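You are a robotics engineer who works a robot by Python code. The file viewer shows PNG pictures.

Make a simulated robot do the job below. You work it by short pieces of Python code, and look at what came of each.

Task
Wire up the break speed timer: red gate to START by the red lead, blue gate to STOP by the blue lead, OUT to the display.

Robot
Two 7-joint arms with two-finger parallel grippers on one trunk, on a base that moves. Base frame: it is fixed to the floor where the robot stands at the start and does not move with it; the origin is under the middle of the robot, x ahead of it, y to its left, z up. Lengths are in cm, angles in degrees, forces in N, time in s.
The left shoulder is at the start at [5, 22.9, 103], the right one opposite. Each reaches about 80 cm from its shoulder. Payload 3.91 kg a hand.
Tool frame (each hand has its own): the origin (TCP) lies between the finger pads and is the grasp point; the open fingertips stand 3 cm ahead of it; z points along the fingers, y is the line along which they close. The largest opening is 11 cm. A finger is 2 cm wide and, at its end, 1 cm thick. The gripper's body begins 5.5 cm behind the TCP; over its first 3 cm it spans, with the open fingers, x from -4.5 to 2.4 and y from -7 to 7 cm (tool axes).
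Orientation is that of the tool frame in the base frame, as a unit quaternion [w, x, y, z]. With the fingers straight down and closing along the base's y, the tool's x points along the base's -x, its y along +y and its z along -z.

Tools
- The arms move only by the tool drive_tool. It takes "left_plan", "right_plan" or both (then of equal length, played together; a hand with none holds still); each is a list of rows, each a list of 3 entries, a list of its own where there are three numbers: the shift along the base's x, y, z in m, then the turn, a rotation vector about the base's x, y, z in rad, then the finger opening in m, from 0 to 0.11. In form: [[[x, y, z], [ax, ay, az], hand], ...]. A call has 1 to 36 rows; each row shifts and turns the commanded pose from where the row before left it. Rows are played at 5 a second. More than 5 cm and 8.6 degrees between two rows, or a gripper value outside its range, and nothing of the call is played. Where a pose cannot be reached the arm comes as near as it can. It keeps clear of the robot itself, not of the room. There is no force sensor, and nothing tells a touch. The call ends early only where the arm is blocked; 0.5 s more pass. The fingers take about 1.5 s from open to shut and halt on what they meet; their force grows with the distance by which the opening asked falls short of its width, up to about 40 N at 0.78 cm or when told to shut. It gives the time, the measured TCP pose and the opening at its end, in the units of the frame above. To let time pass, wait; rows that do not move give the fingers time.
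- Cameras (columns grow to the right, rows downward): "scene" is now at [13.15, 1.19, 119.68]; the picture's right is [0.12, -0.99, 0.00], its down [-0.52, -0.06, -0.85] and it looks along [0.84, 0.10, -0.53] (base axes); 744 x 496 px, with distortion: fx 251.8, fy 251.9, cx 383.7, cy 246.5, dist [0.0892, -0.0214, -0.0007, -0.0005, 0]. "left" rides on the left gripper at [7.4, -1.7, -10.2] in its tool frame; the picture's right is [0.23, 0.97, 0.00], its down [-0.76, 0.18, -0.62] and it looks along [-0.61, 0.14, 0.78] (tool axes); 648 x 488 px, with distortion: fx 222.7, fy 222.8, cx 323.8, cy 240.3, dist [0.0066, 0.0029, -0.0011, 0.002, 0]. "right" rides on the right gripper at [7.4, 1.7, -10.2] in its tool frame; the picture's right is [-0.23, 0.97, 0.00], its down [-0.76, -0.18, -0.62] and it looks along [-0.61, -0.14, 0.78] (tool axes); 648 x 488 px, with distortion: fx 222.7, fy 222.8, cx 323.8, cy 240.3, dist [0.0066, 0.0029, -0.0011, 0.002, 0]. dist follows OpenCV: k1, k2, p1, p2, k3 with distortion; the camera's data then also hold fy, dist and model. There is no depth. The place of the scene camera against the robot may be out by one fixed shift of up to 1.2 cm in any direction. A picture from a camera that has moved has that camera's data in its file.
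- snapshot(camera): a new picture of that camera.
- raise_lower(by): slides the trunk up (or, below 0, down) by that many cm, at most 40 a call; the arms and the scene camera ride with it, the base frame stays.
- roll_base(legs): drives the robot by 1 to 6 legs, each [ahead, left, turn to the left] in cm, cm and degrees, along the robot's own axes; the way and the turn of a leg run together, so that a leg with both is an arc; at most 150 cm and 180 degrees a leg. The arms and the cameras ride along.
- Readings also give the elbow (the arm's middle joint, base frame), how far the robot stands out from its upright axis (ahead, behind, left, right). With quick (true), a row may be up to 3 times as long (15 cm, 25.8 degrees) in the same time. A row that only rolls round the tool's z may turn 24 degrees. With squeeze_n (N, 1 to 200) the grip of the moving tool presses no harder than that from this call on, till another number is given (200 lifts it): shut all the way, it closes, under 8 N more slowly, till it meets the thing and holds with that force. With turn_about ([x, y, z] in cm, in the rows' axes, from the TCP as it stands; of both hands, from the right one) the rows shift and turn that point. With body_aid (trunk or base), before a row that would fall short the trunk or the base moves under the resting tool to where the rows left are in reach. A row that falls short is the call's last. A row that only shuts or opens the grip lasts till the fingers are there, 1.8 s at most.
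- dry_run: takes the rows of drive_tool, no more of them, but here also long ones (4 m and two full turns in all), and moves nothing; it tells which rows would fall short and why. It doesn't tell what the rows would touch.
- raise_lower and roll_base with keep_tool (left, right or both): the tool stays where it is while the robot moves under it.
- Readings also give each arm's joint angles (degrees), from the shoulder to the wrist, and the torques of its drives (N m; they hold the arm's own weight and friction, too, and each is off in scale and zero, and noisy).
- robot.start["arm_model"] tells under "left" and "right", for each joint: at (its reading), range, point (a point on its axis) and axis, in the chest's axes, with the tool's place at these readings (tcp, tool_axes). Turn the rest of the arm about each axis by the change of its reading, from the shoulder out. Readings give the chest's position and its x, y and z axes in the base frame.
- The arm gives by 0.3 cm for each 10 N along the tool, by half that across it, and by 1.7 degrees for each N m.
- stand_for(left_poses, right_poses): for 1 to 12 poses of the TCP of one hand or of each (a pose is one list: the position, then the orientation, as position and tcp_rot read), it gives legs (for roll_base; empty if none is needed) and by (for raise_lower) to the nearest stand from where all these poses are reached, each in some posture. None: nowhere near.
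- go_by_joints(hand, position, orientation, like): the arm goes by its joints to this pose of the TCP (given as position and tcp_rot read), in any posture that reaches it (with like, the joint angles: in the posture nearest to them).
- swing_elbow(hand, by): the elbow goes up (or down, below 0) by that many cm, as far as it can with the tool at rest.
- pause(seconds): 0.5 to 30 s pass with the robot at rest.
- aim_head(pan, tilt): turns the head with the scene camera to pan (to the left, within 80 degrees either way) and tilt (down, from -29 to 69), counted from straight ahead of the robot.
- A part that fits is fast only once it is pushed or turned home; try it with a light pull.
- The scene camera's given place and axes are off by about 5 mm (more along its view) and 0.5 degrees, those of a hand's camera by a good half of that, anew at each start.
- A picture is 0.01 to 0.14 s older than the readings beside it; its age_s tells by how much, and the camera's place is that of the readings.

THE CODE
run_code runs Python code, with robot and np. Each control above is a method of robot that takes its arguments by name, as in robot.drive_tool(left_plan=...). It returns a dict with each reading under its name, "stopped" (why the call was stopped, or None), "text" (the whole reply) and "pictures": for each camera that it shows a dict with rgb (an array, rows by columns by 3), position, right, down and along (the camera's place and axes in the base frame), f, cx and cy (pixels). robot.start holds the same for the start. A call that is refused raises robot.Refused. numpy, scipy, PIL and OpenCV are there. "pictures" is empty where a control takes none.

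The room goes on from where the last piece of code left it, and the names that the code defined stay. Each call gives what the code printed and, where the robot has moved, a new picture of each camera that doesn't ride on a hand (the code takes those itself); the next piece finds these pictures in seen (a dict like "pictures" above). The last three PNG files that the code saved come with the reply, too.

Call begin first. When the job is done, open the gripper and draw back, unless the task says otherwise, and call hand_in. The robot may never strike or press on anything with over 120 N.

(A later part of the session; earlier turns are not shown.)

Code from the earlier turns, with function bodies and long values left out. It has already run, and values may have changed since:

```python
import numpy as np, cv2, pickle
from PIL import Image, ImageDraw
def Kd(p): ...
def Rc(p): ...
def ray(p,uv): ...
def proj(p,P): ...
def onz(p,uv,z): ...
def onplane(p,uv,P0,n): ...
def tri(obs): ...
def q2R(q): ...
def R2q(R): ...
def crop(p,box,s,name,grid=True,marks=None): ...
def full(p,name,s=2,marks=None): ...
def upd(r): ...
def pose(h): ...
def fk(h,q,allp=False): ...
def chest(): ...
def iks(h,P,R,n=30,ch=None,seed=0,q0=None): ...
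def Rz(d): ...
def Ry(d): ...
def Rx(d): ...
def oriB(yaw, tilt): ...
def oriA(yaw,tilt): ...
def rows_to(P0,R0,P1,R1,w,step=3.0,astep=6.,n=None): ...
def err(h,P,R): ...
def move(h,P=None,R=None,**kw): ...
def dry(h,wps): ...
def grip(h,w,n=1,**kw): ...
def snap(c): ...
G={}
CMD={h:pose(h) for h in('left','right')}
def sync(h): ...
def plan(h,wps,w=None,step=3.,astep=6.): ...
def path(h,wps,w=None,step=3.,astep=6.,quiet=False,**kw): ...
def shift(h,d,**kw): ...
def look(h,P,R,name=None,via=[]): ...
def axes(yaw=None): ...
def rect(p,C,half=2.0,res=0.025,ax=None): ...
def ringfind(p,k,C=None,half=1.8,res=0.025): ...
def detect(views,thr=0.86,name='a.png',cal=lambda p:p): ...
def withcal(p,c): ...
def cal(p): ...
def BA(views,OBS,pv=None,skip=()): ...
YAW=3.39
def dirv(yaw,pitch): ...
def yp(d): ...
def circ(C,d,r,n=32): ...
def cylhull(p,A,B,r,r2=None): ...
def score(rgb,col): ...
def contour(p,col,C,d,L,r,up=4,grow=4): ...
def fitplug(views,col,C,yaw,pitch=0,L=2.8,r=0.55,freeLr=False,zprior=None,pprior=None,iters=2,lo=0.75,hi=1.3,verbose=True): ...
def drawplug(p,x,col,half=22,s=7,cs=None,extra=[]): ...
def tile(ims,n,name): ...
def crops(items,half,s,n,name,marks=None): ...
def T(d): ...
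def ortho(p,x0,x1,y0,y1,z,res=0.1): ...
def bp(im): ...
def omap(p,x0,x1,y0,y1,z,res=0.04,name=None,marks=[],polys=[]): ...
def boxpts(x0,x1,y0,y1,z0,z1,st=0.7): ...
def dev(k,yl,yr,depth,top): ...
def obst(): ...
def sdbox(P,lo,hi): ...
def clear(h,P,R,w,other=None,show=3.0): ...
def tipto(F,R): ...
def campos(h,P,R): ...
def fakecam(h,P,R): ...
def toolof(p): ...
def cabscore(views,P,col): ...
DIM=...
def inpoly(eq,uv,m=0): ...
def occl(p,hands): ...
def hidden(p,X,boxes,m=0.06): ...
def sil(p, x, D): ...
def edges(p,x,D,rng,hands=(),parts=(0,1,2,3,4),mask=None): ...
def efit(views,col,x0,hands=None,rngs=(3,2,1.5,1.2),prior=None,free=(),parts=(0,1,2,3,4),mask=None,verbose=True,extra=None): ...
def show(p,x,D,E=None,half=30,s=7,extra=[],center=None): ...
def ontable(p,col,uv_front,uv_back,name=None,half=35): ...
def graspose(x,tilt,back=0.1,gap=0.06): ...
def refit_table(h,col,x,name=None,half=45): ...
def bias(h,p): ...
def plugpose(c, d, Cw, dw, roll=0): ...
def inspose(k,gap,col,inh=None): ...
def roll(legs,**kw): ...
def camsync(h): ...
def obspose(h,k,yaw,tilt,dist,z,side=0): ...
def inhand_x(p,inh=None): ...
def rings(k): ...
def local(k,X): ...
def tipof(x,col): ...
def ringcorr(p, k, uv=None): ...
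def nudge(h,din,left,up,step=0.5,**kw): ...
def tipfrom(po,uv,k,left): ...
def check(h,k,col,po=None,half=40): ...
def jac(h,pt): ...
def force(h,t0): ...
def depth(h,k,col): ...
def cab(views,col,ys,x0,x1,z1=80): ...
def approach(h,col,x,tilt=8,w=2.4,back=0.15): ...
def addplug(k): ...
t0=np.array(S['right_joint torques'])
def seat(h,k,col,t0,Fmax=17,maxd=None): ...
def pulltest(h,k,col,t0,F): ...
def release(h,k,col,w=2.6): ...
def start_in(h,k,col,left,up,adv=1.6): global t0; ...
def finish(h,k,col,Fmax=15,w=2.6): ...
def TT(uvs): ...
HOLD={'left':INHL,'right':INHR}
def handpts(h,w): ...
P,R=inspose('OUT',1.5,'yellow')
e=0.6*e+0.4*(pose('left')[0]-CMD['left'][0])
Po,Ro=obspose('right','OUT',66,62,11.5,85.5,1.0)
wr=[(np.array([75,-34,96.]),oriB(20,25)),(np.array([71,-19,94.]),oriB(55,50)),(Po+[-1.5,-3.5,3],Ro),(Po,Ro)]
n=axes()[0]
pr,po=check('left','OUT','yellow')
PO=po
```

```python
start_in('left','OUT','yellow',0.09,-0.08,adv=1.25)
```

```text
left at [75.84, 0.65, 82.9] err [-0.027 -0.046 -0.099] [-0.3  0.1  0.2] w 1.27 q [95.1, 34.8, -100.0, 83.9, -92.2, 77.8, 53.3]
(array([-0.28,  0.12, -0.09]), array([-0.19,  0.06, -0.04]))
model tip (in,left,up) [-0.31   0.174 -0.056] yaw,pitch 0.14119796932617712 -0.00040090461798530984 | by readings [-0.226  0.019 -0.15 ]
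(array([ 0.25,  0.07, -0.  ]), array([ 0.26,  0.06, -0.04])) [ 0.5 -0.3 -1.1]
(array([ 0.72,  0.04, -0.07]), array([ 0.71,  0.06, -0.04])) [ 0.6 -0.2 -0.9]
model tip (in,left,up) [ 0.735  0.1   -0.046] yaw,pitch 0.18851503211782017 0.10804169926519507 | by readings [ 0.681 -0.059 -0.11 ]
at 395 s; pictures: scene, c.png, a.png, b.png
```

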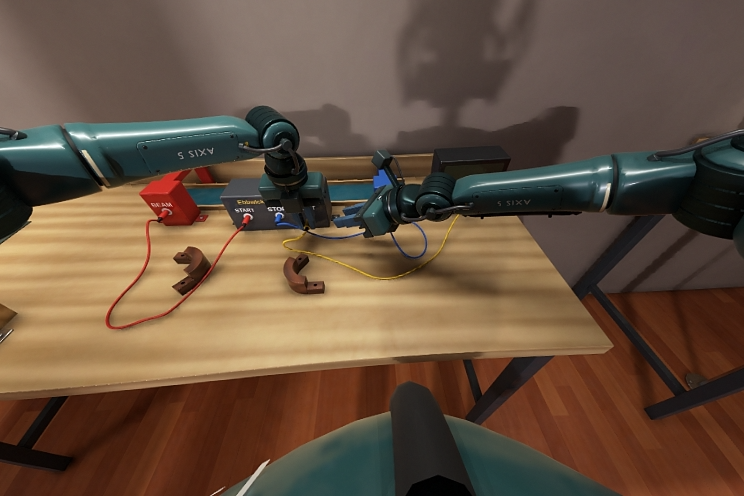

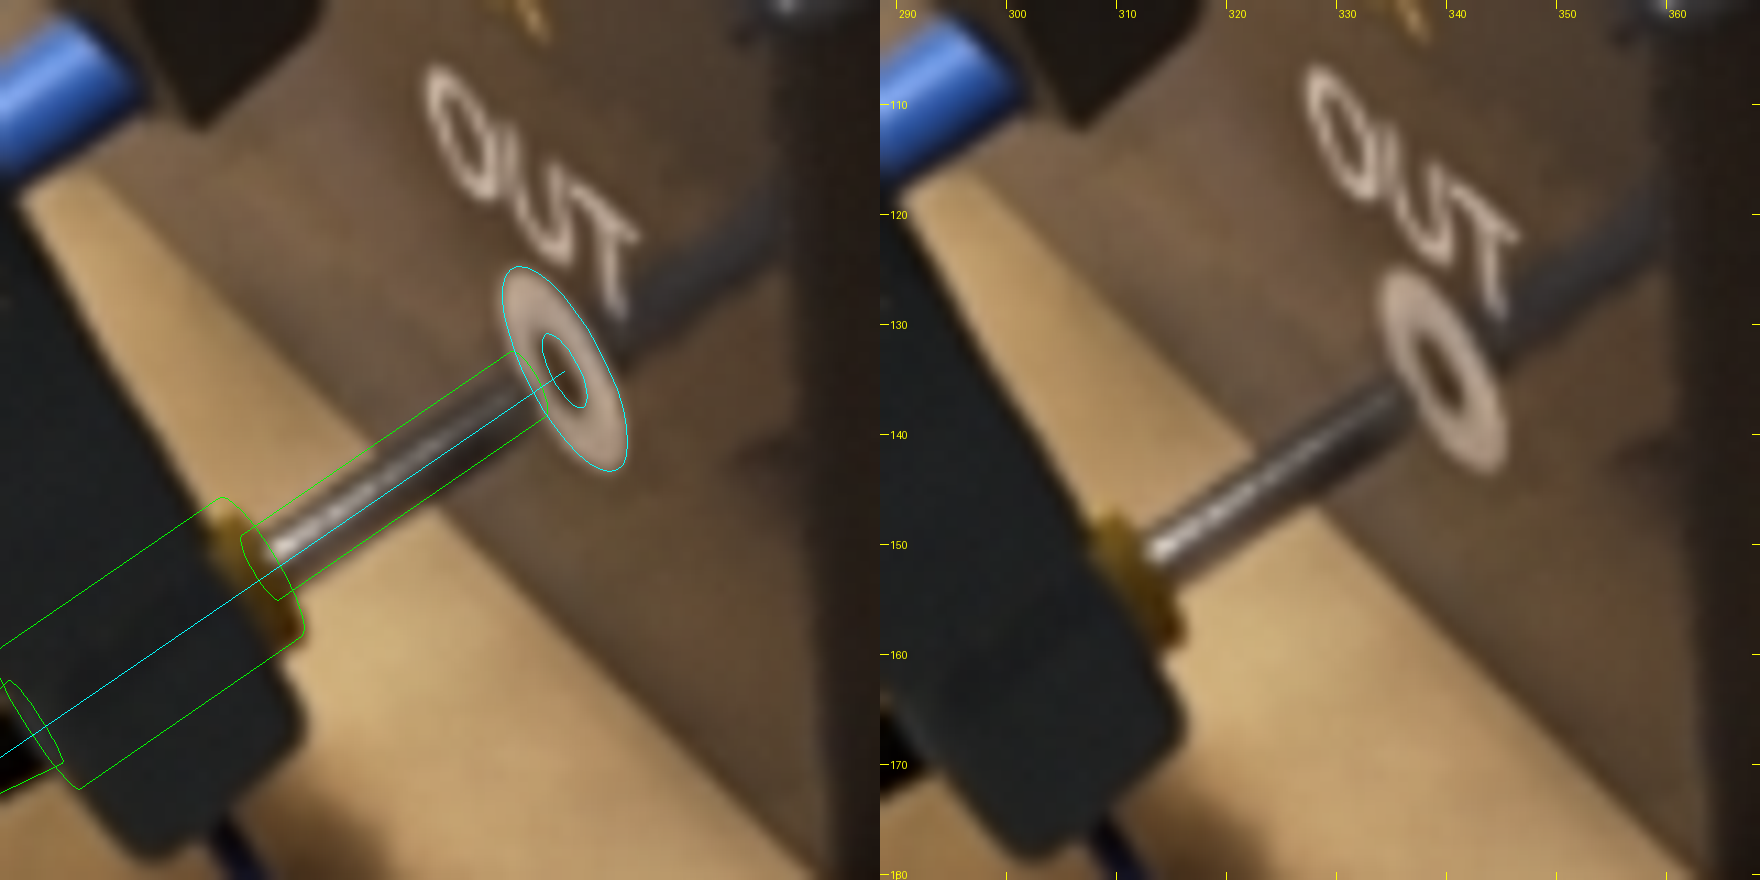

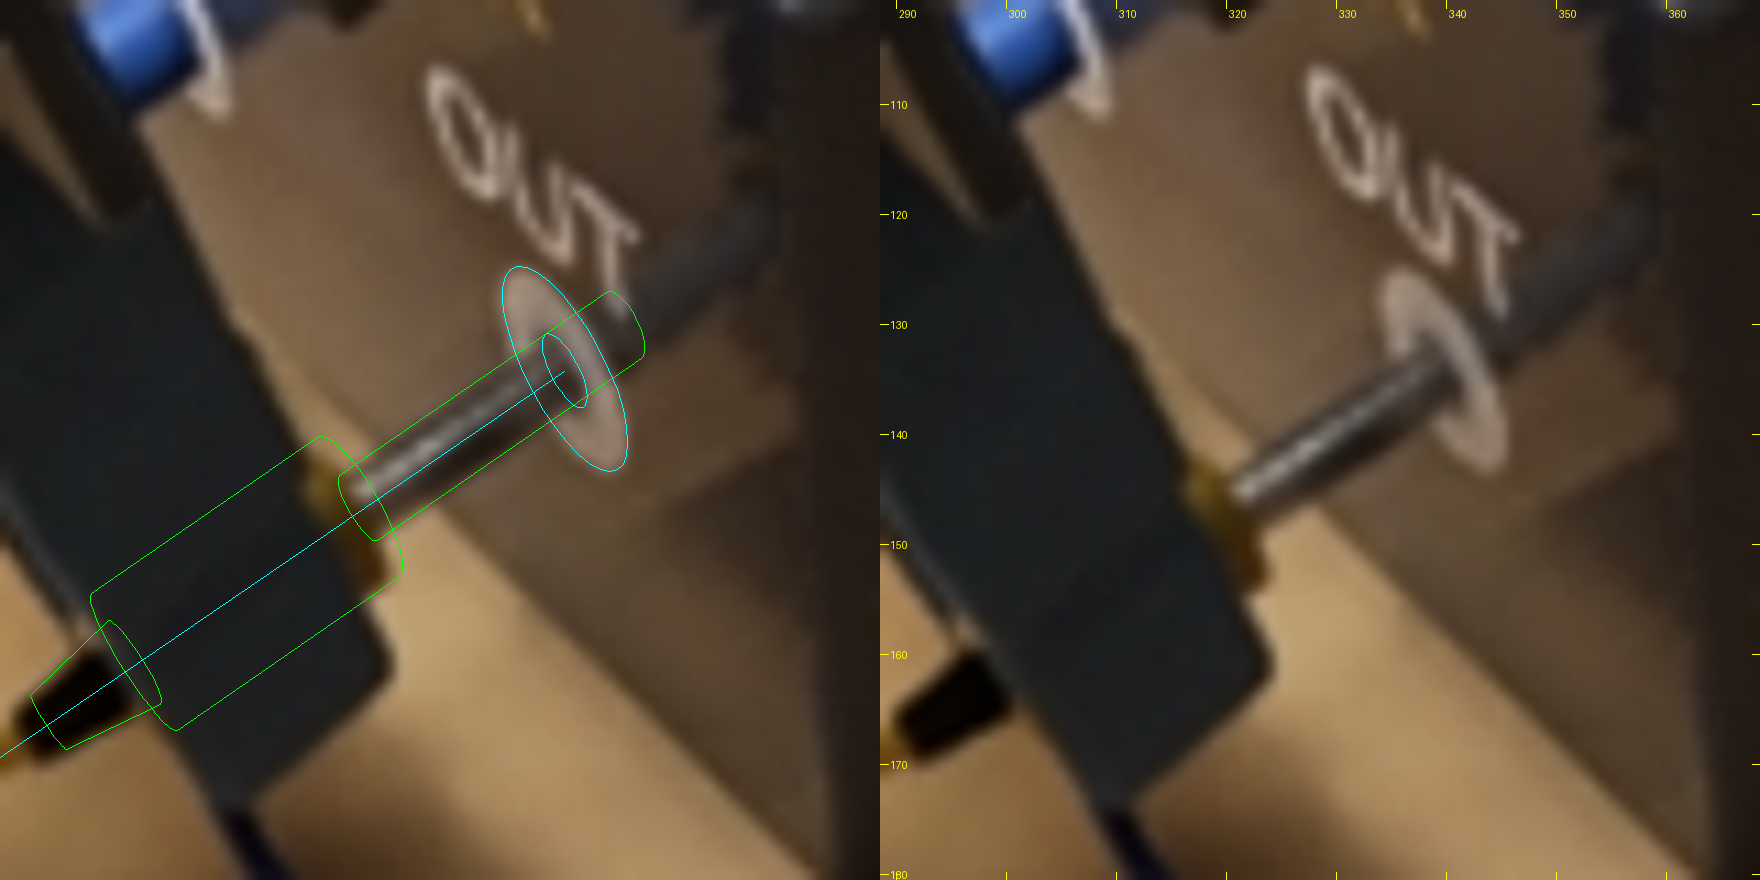

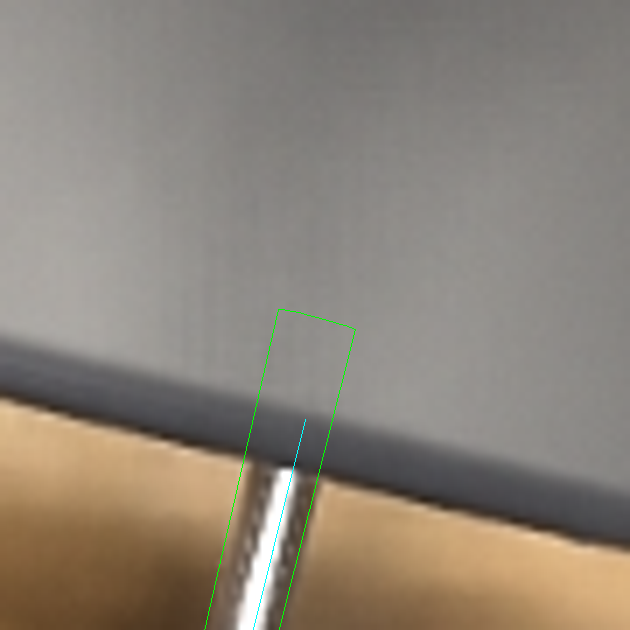

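```python
F,d=seat('left','OUT','yellow',t0,Fmax=16,maxd=4.1)
_=check('left','OUT','yellow',PO)
```

```text
push (array([0.93, 0.  , 0.02]), array([ 0.98,  0.06, -0.04])) [ 0.7  0.  -0.7]
push (array([ 1.05, -0.05, -0.01]), array([ 1.25,  0.06, -0.04])) [ 3.7 -0.5 -0.9]
push (array([ 1.37, -0.02,  0.03]), array([ 1.52,  0.06, -0.04])) [ 3.3 -0.1 -0.1]
push (array([ 1.52,  0.04, -0.06]), array([ 1.79,  0.06, -0.04])) [ 3.6  0.4 -0. ]
push (array([1.71, 0.01, 0.03]), array([ 2.06,  0.06, -0.04])) [ 4.7  0.3 -0.1]
push (array([ 1.95,  0.05, -0.04]), array([ 2.33,  0.06, -0.04])) [ 8.5 -0.2 -0.2]
push (array([ 1.99,  0.  , -0.04]), array([ 2.6 ,  0.06, -0.04])) [11.1 -0.8 -0.7]
push (array([ 2.35,  0.01, -0.09]), array([ 2.87,  0.06, -0.04])) [10.1 -0.4 -0.5]
push (array([2.61, 0.01, 0.  ]), array([ 3.14,  0.06, -0.04])) [10.  -0.3 -0.5]
push (array([ 2.86, -0.02, -0.07]), array([ 3.41,  0.06, -0.04])) [10.  -0.7 -0.7]
push (array([3.07, 0.03, 0.  ]), array([ 3.68,  0.06, -0.04])) [12.8 -1.1 -0.8]
push (array([ 3.02,  0.04, -0.08]), array([ 3.95,  0.06, -0.04])) [18.4 -2.1 -1.4]
model tip (in,left,up) [ 2.962  0.03  -0.103] yaw,pitch 0.11576371643645844 -0.9719564896658512 | by readings [ 3.115  0.048 -0.028]
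at 403 s; pictures: scene, a.png, b.png
```

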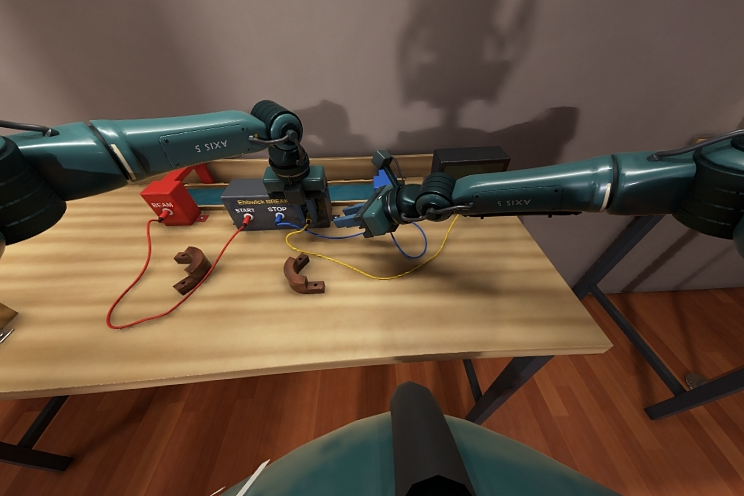

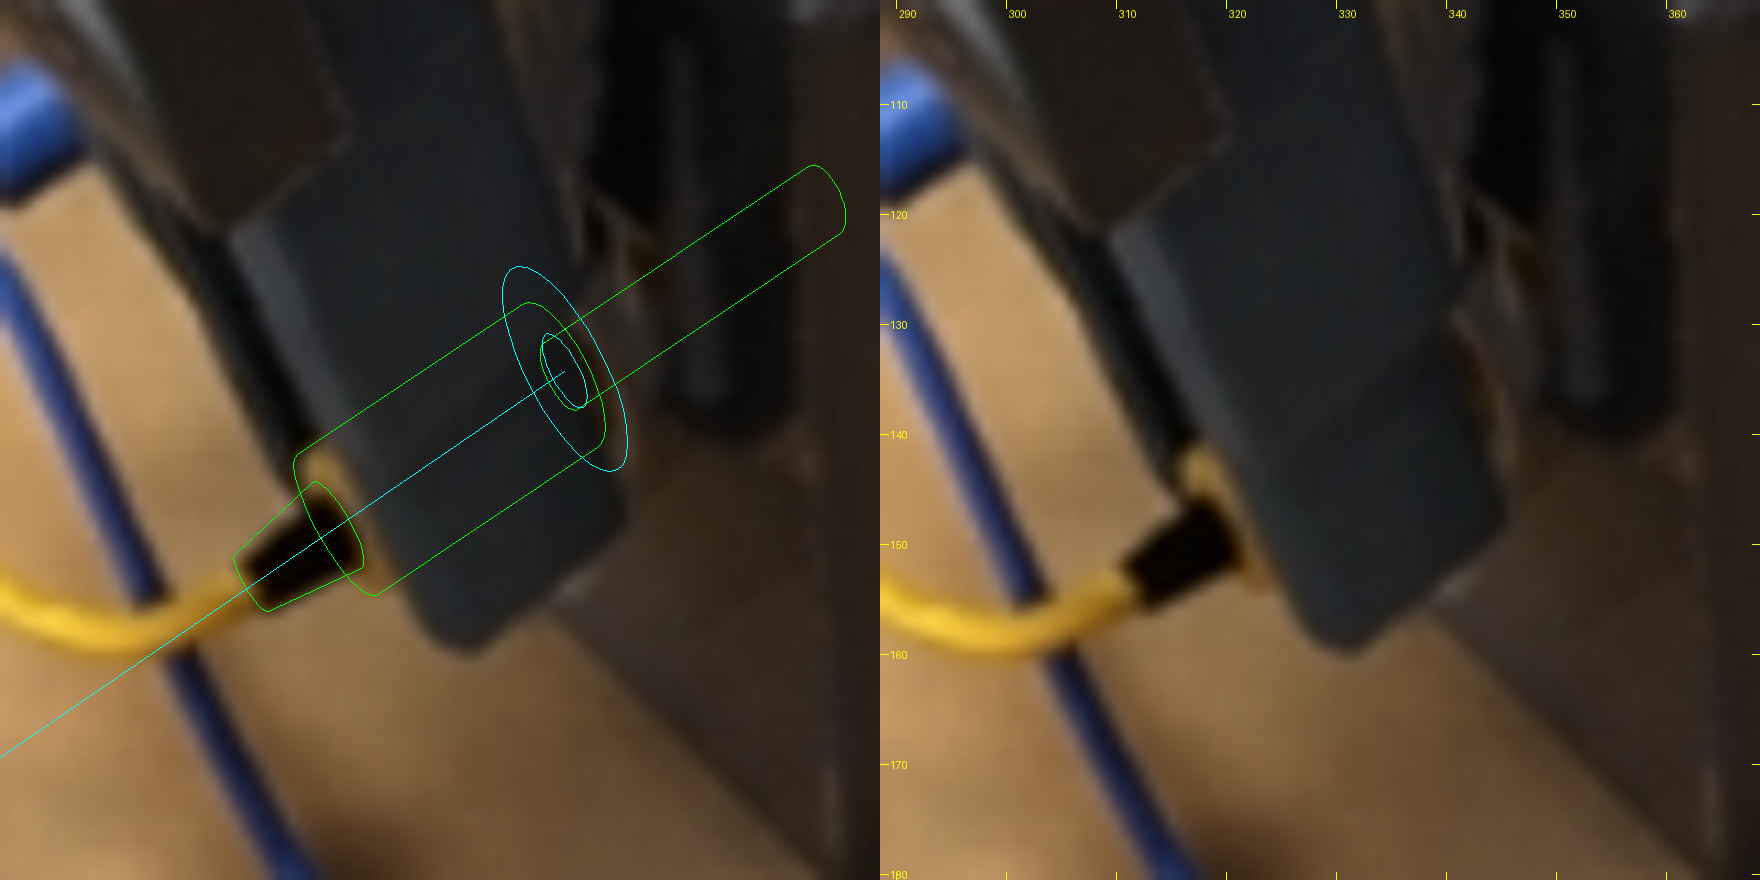

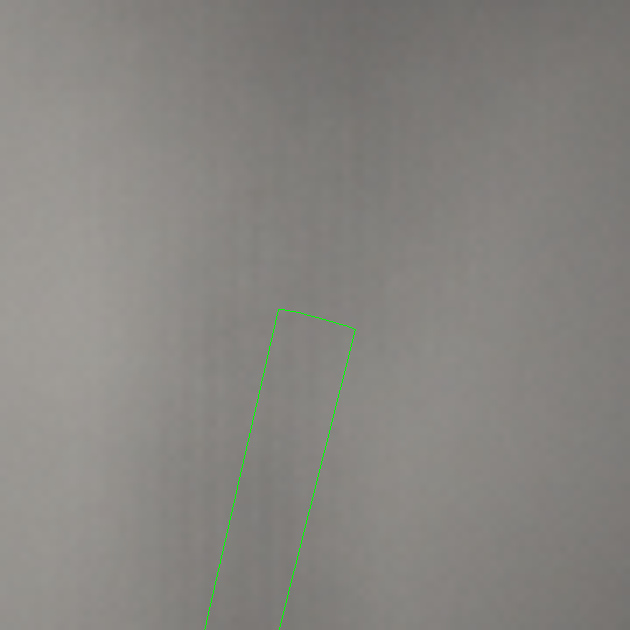

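```python
pulltest('left','OUT','yellow',t0,F)
_=check('left','OUT','yellow',PO)
```

```text
pull (array([ 3.02,  0.03, -0.09]), array([ 3.65,  0.06, -0.04])) [14.2 -1.8 -0.7]
pull (array([ 3.11, -0.01, -0.06]), array([ 3.35,  0.06, -0.04])) [ 6.1 -0.1  0.6]
pull (array([ 3.  ,  0.02, -0.05]), array([ 3.22,  0.06, -0.04])) [ 3.3 -1.   0.4]
pull (array([ 2.99,  0.06, -0.04]), array([ 3.09,  0.06, -0.04])) [-1.4  1.7  1.6]
pull (array([ 3.  ,  0.07, -0.02]), array([ 2.96,  0.06, -0.04])) [-3.8  1.1  1.3]
re-press (array([ 3.03,  0.02, -0.09]), array([ 3.51,  0.06, -0.04])) [ 8.2  0.6 -0.3]
unload (array([ 3.  ,  0.13, -0.04]), array([ 3.18,  0.06, -0.04])) [1.3 0.2 0.6]
model tip (in,left,up) [ 2.997  0.163 -0.002] yaw,pitch 0.13082023062594983 -0.11687675725753054 | by readings [ 3.002  0.058 -0.101]
at 406 s; pictures: scene, a.png, b.png
```

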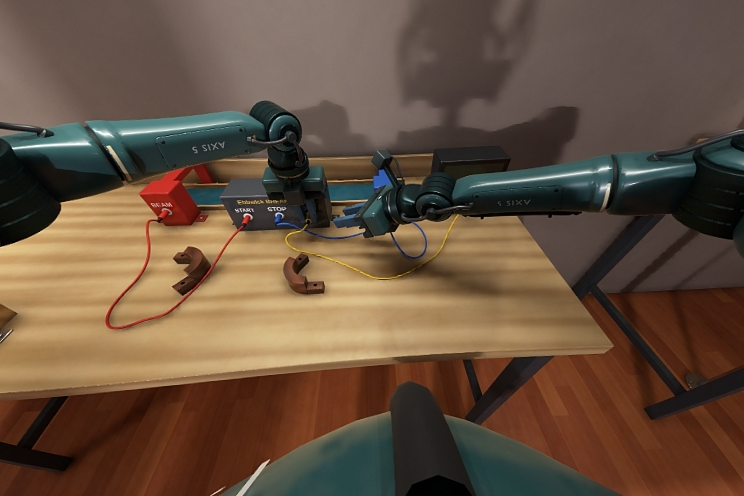

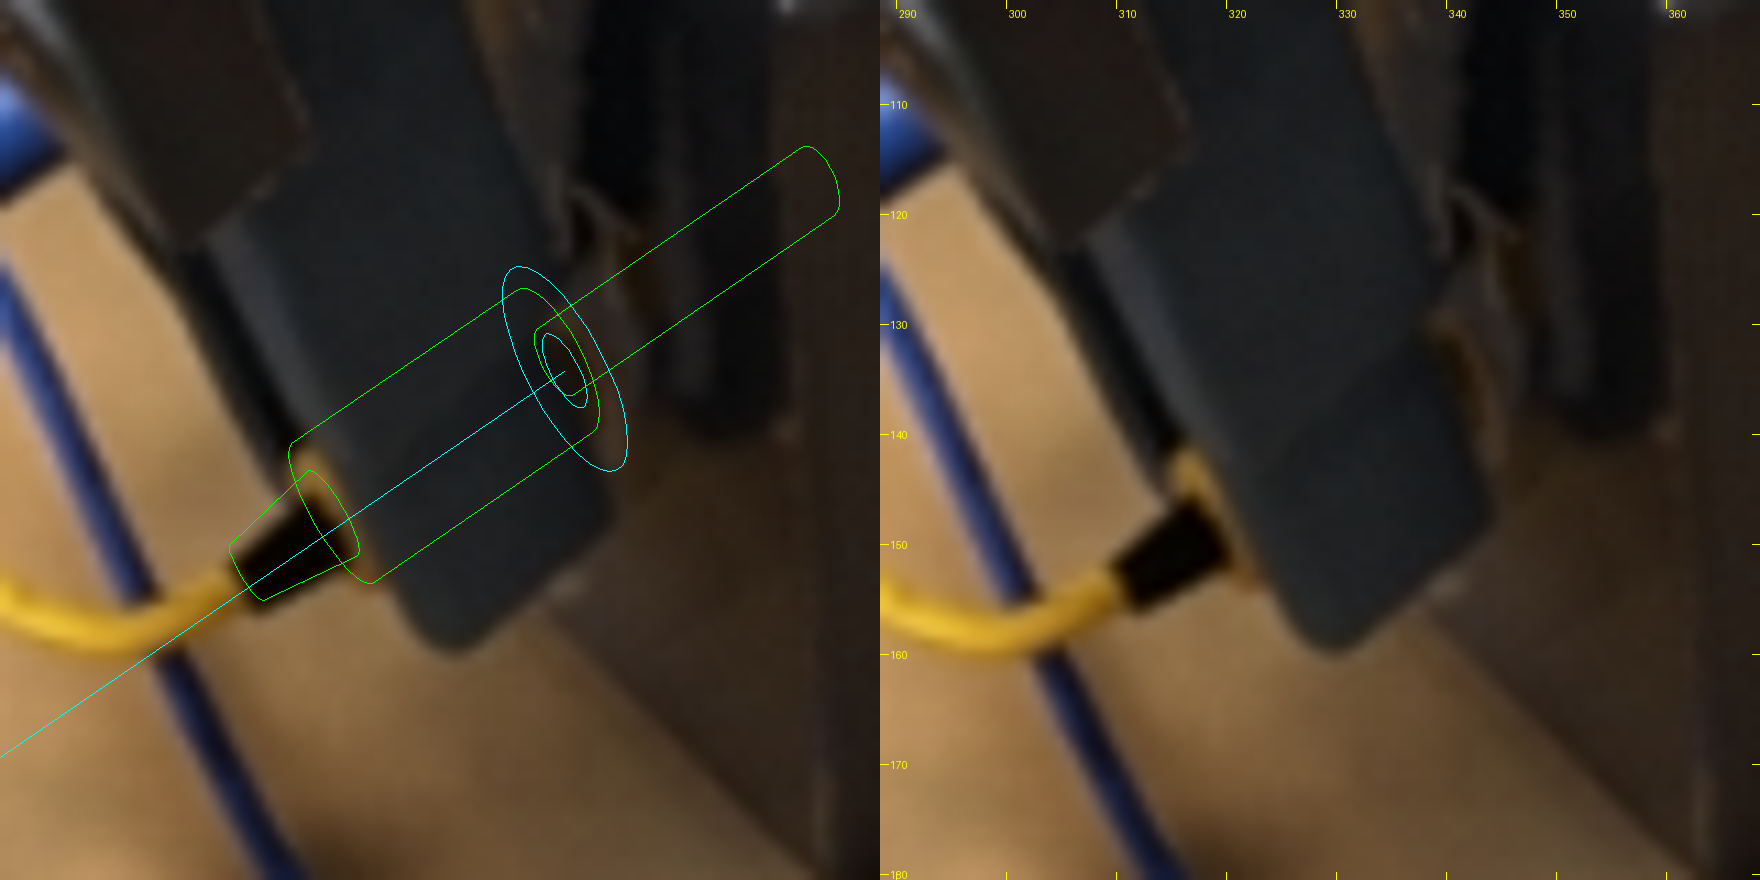

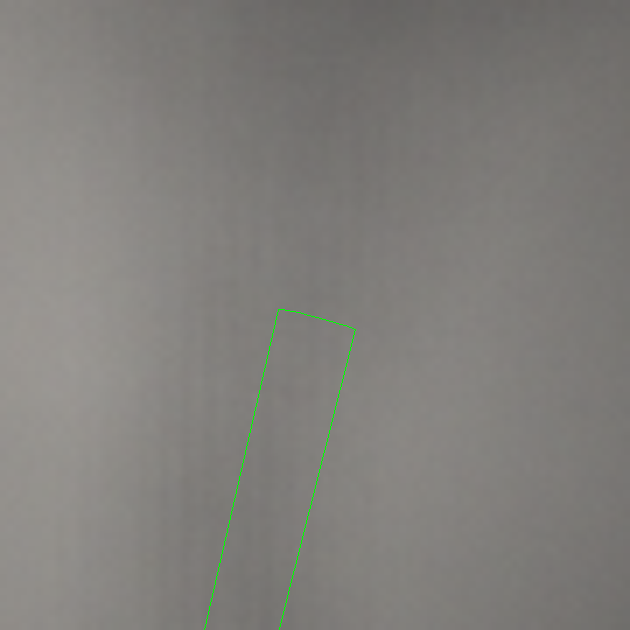

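```python
grip('left',2.8); camsync('left'); HOLD['left']=None
release('left','OUT','yellow',2.8)
```

```text
left width 2.77
left width 2.77
left at [75.66, 0.83, 92.61] err [-0.035  0.14  -0.044] [-0.1  0.1 -0. ] w 2.77 q [103.1, 34.5, -94.9, 82.2, -86.6, 88.2, 51.0]
at 410 s; pictures: scene, a.png, b.png
```

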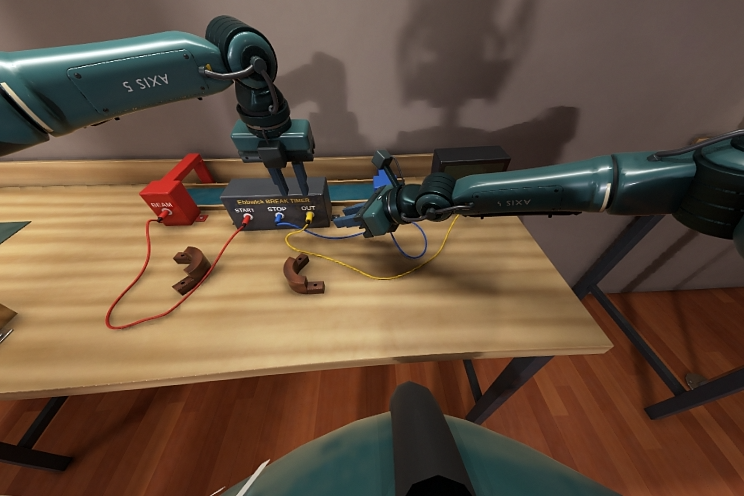

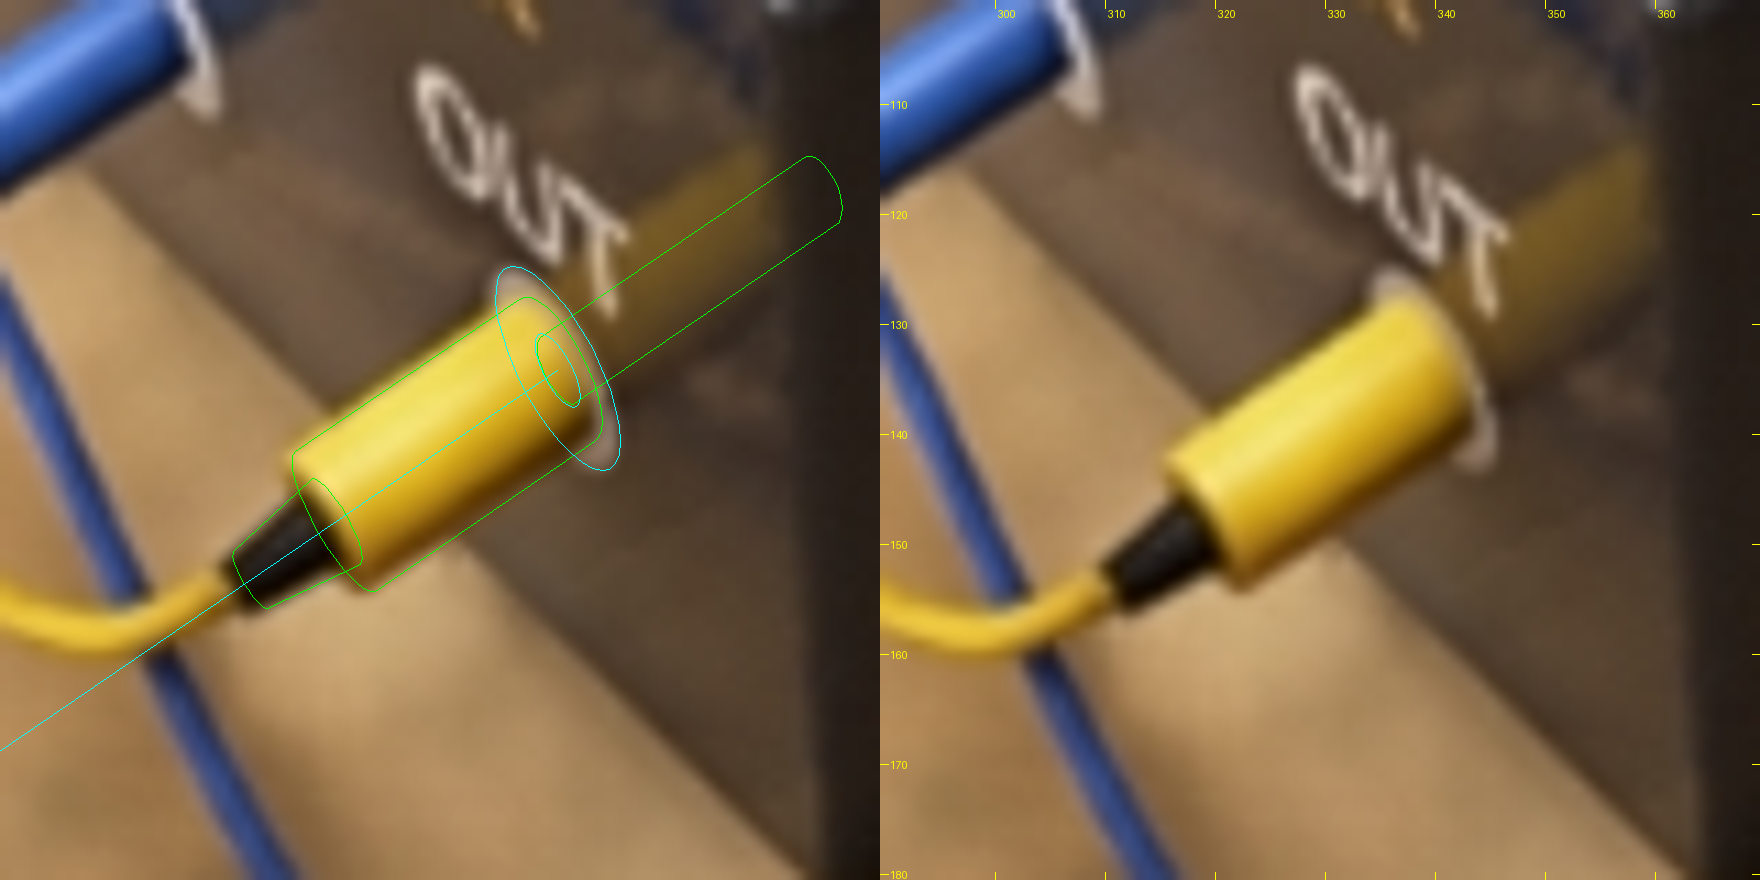

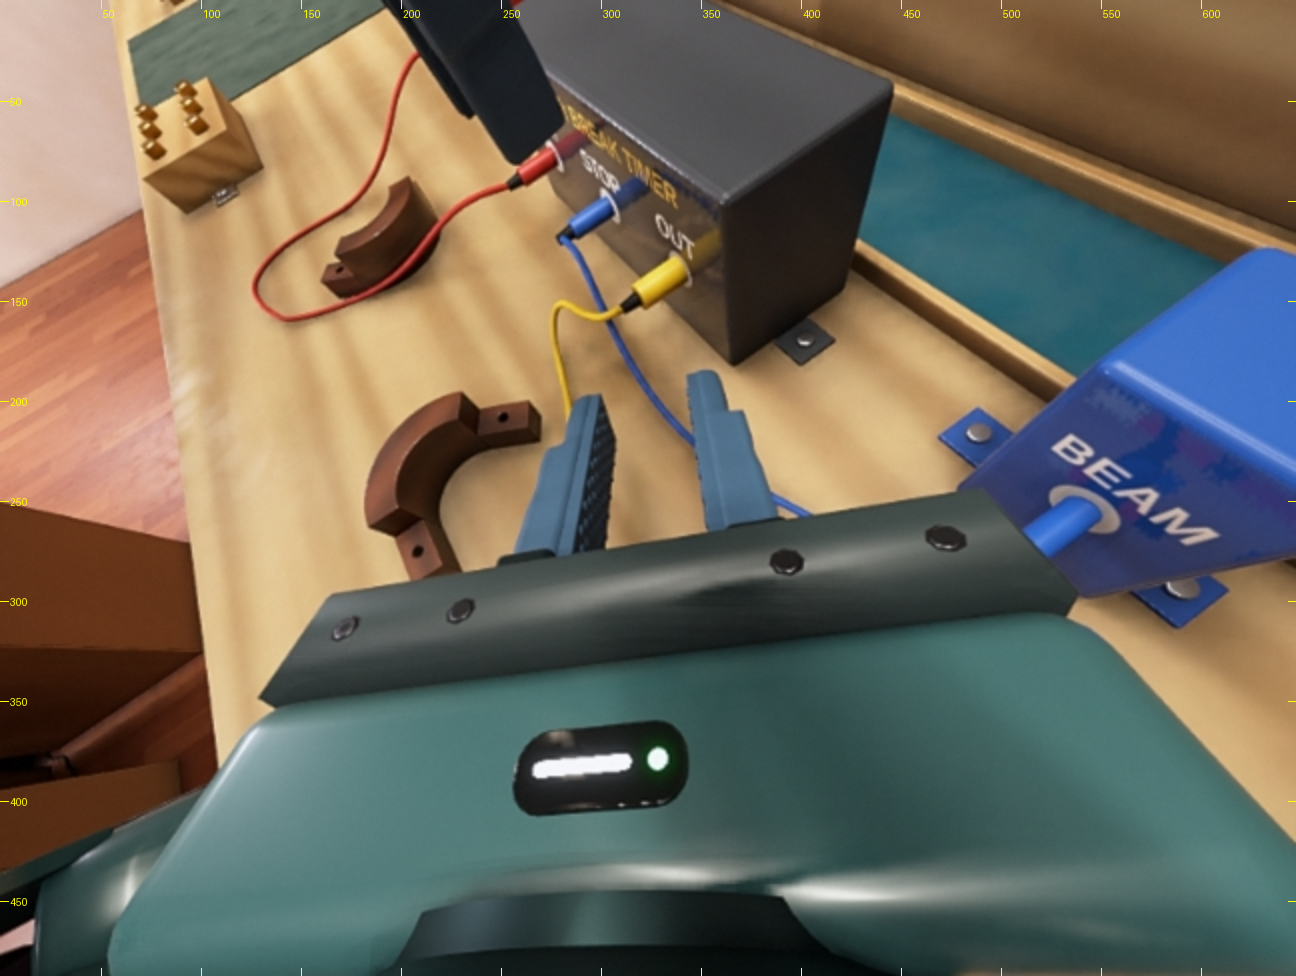

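```python
wl=[(np.array([70,6,99.]),oriB(0,20)),(np.array([64,16,98.]),oriB(10,35))]
wr=[(Po+[-2.5,-4,5],Ro),(np.array([68,-19,96.]),oriB(45,48)),(np.array([66,-28,98.]),oriB(0,35))]
for w in wl: print(clear('left',w[0],w[1],8,other=(*CMD['right'],2.8),show=5))
for w in wr: print(clear('right',w[0],w[1],2.8,other=(*wl[-1],8),show=5))
a=dry('left',wl)['text']; b=dry('right',wr)['text']
if 'every row' in a and 'every row' in b:
    path('left',wl,step=3); path('right',wr,step=3)
    grip('left',8); grip('right',8)
    robot.pause(seconds=3)
    full(snap('scene'),'s.png'); full(snap('left'),'l.png'); full(snap('right'),'r.png')
```

```text
[]
[]
[]
[]
[]
every row is in reach
every row is in reach
left at [64.03, 15.97, 98.03] err [ 0.03 -0.03  0.03] [ 0.1 -0.4  0. ] w 2.77 q [110.6, 77.6, -91.2, 126.3, -105.4, 84.1, 58.5]
right at [65.97, -27.94, 98.01] err [-0.03  0.06  0.01] [ 0.1 -0.2  0.1] w 2.73 q [123.6, 35.6, -105.8, 119.6, -99.5, 76.1, 85.3]
left width 8.0
right width 8.01
at 420 s; pictures: scene, s.png, l.png, r.png
```

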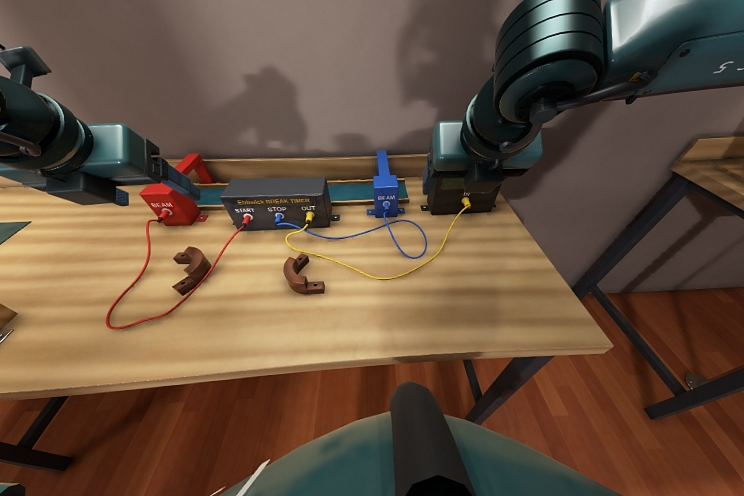

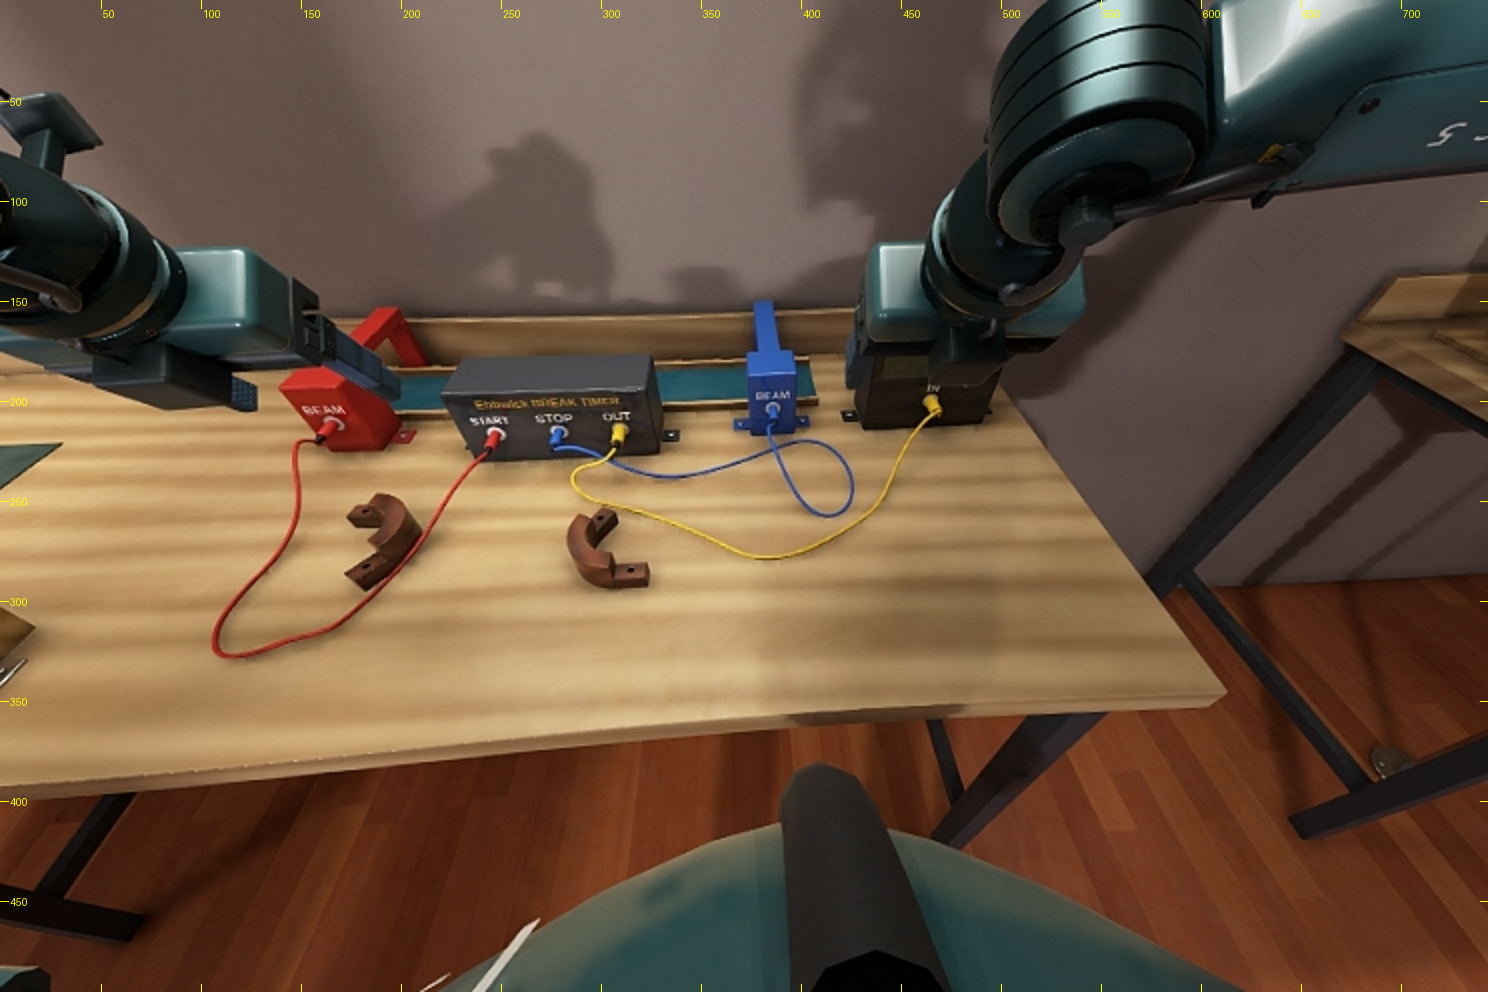

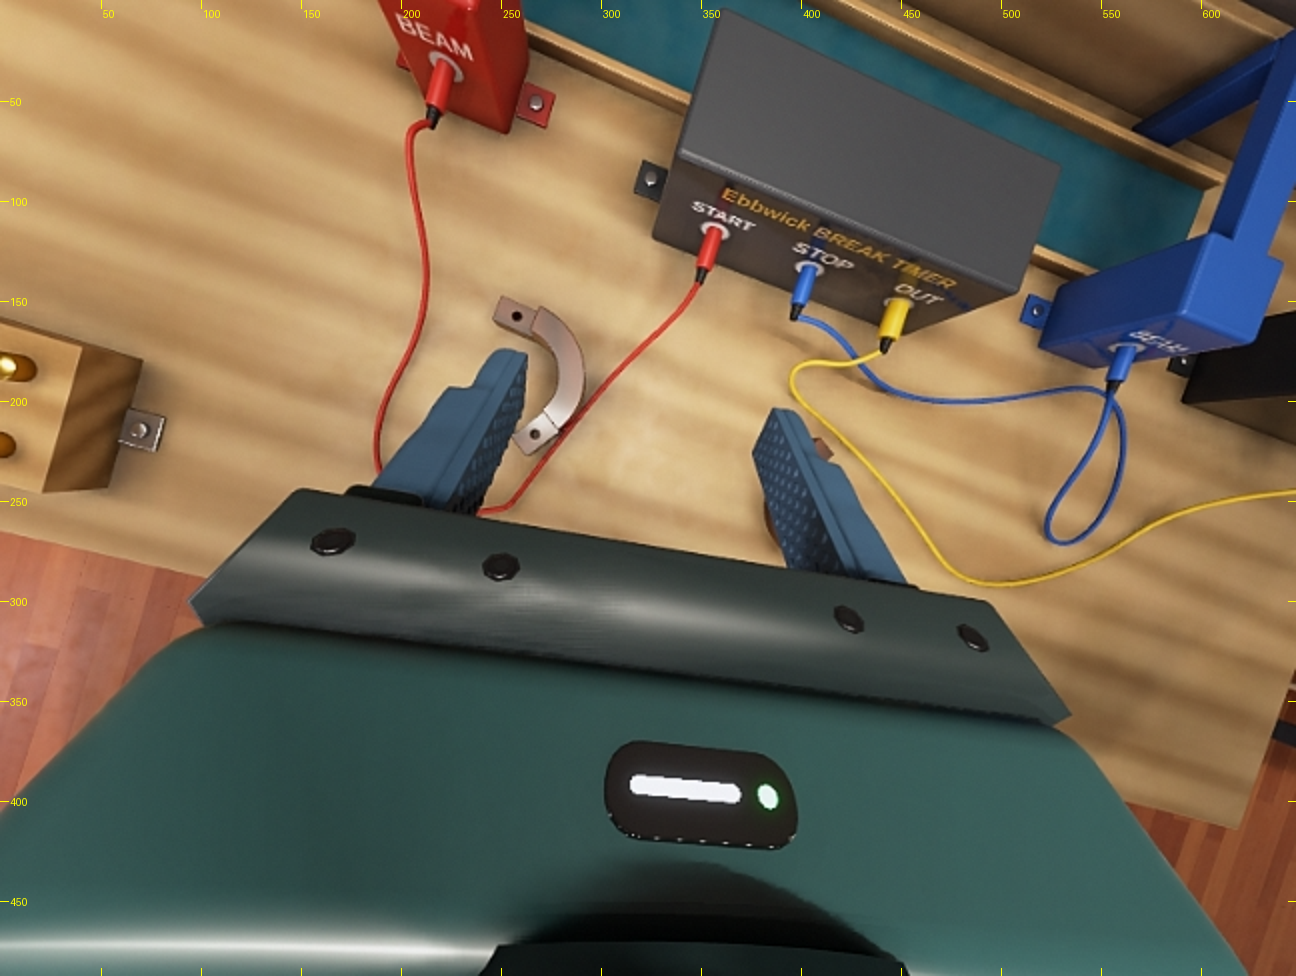

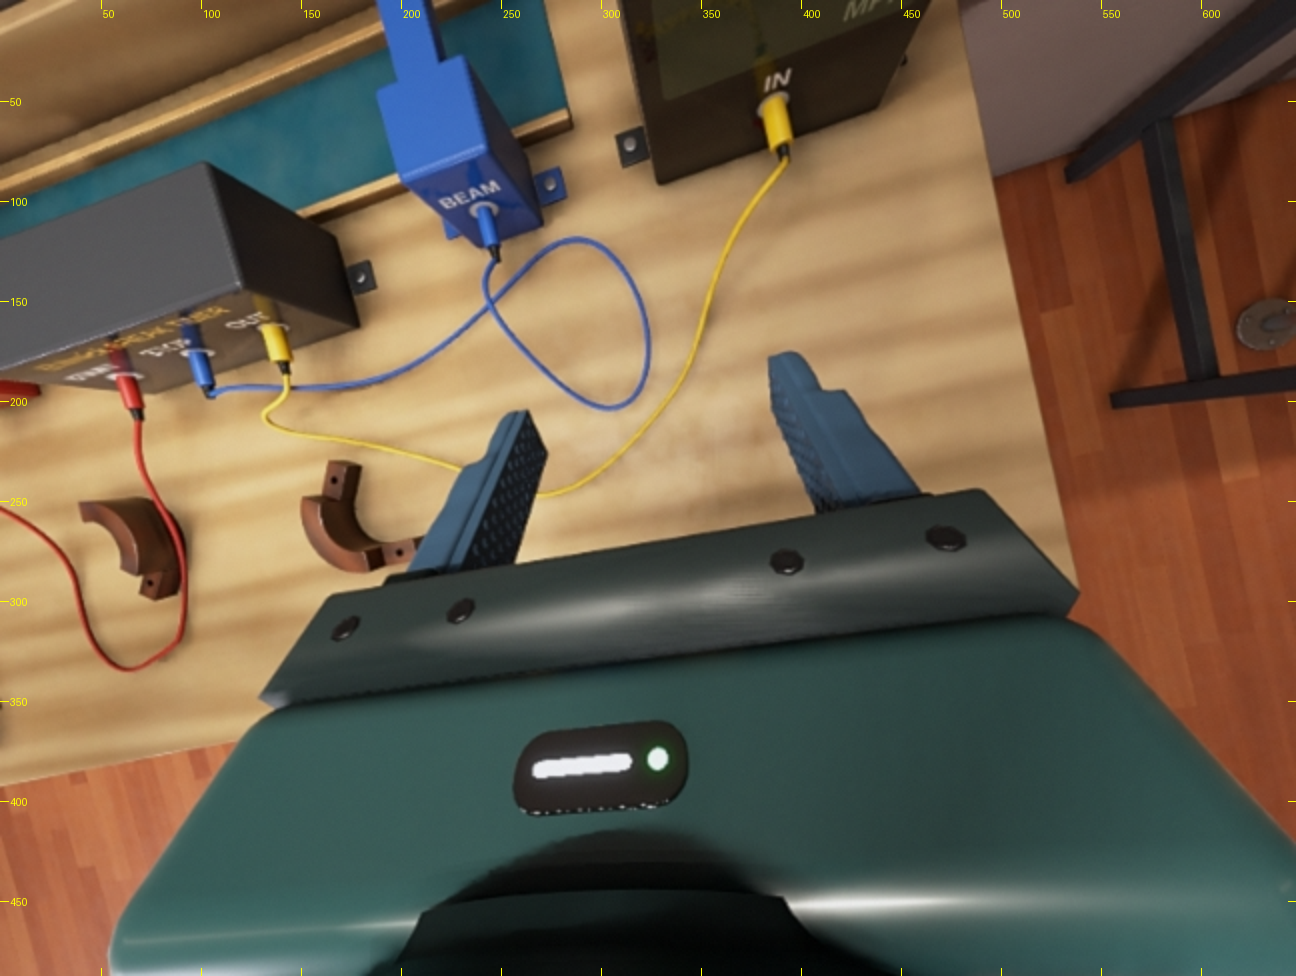

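```python
pl=cal(snap('left')); prr=cal(snap('right'))
ims=[]
for k,col,p in [('RG','red',pl),('START','red',pl),('STOP','blue',pl),('OUT','yellow',pl),('BG','blue',prr),('IN','yellow',prr)]:
    xs=np.array([*(G[k]-axes()[0]*DIM[col]['L']/2),YAW,0])
    ims.append(show(p,xs,DIM[col],None,28,9,rings(k),center=G[k]-axes()[0]*1.5))
tile(ims,3,'a.png')
p0=robot.start['pictures']['scene']; p1=snap('scene')
def top(p,z=77.5,s=10):
    xs=np.arange(95,45,-1/s); ys=np.arange(70,-50,-1/s)
    X,Y=np.meshgrid(xs,ys,indexing='ij'); Pw=np.stack([X,Y,np.full_like(X,z)],-1).reshape(-1,3)
    Rm=np.array([p['right'],p['down'],p['along']]); Pc=(Pw-np.array(p['position']))@Rm.T
    x=Pc[:,0]/Pc[:,2]; y=Pc[:,1]/Pc[:,2]; r2=x*x+y*y; f=1+0.0892*r2-0.0214*r2*r2
    u=(251.8*x*f+383.7).reshape(X.shape).astype(np.float32); v=(251.9*y*f+246.5).reshape(X.shape).astype(np.float32)
    u[r2.reshape(X.shape)>3]=-1
    return cv2.remap(np.array(p['rgb']),u,v,cv2.INTER_CUBIC)
Image.fromarray(np.vstack([top(p0),top(p1)])).save('b.png')
```

```text
at 420 s; pictures: a.png, b.png
```

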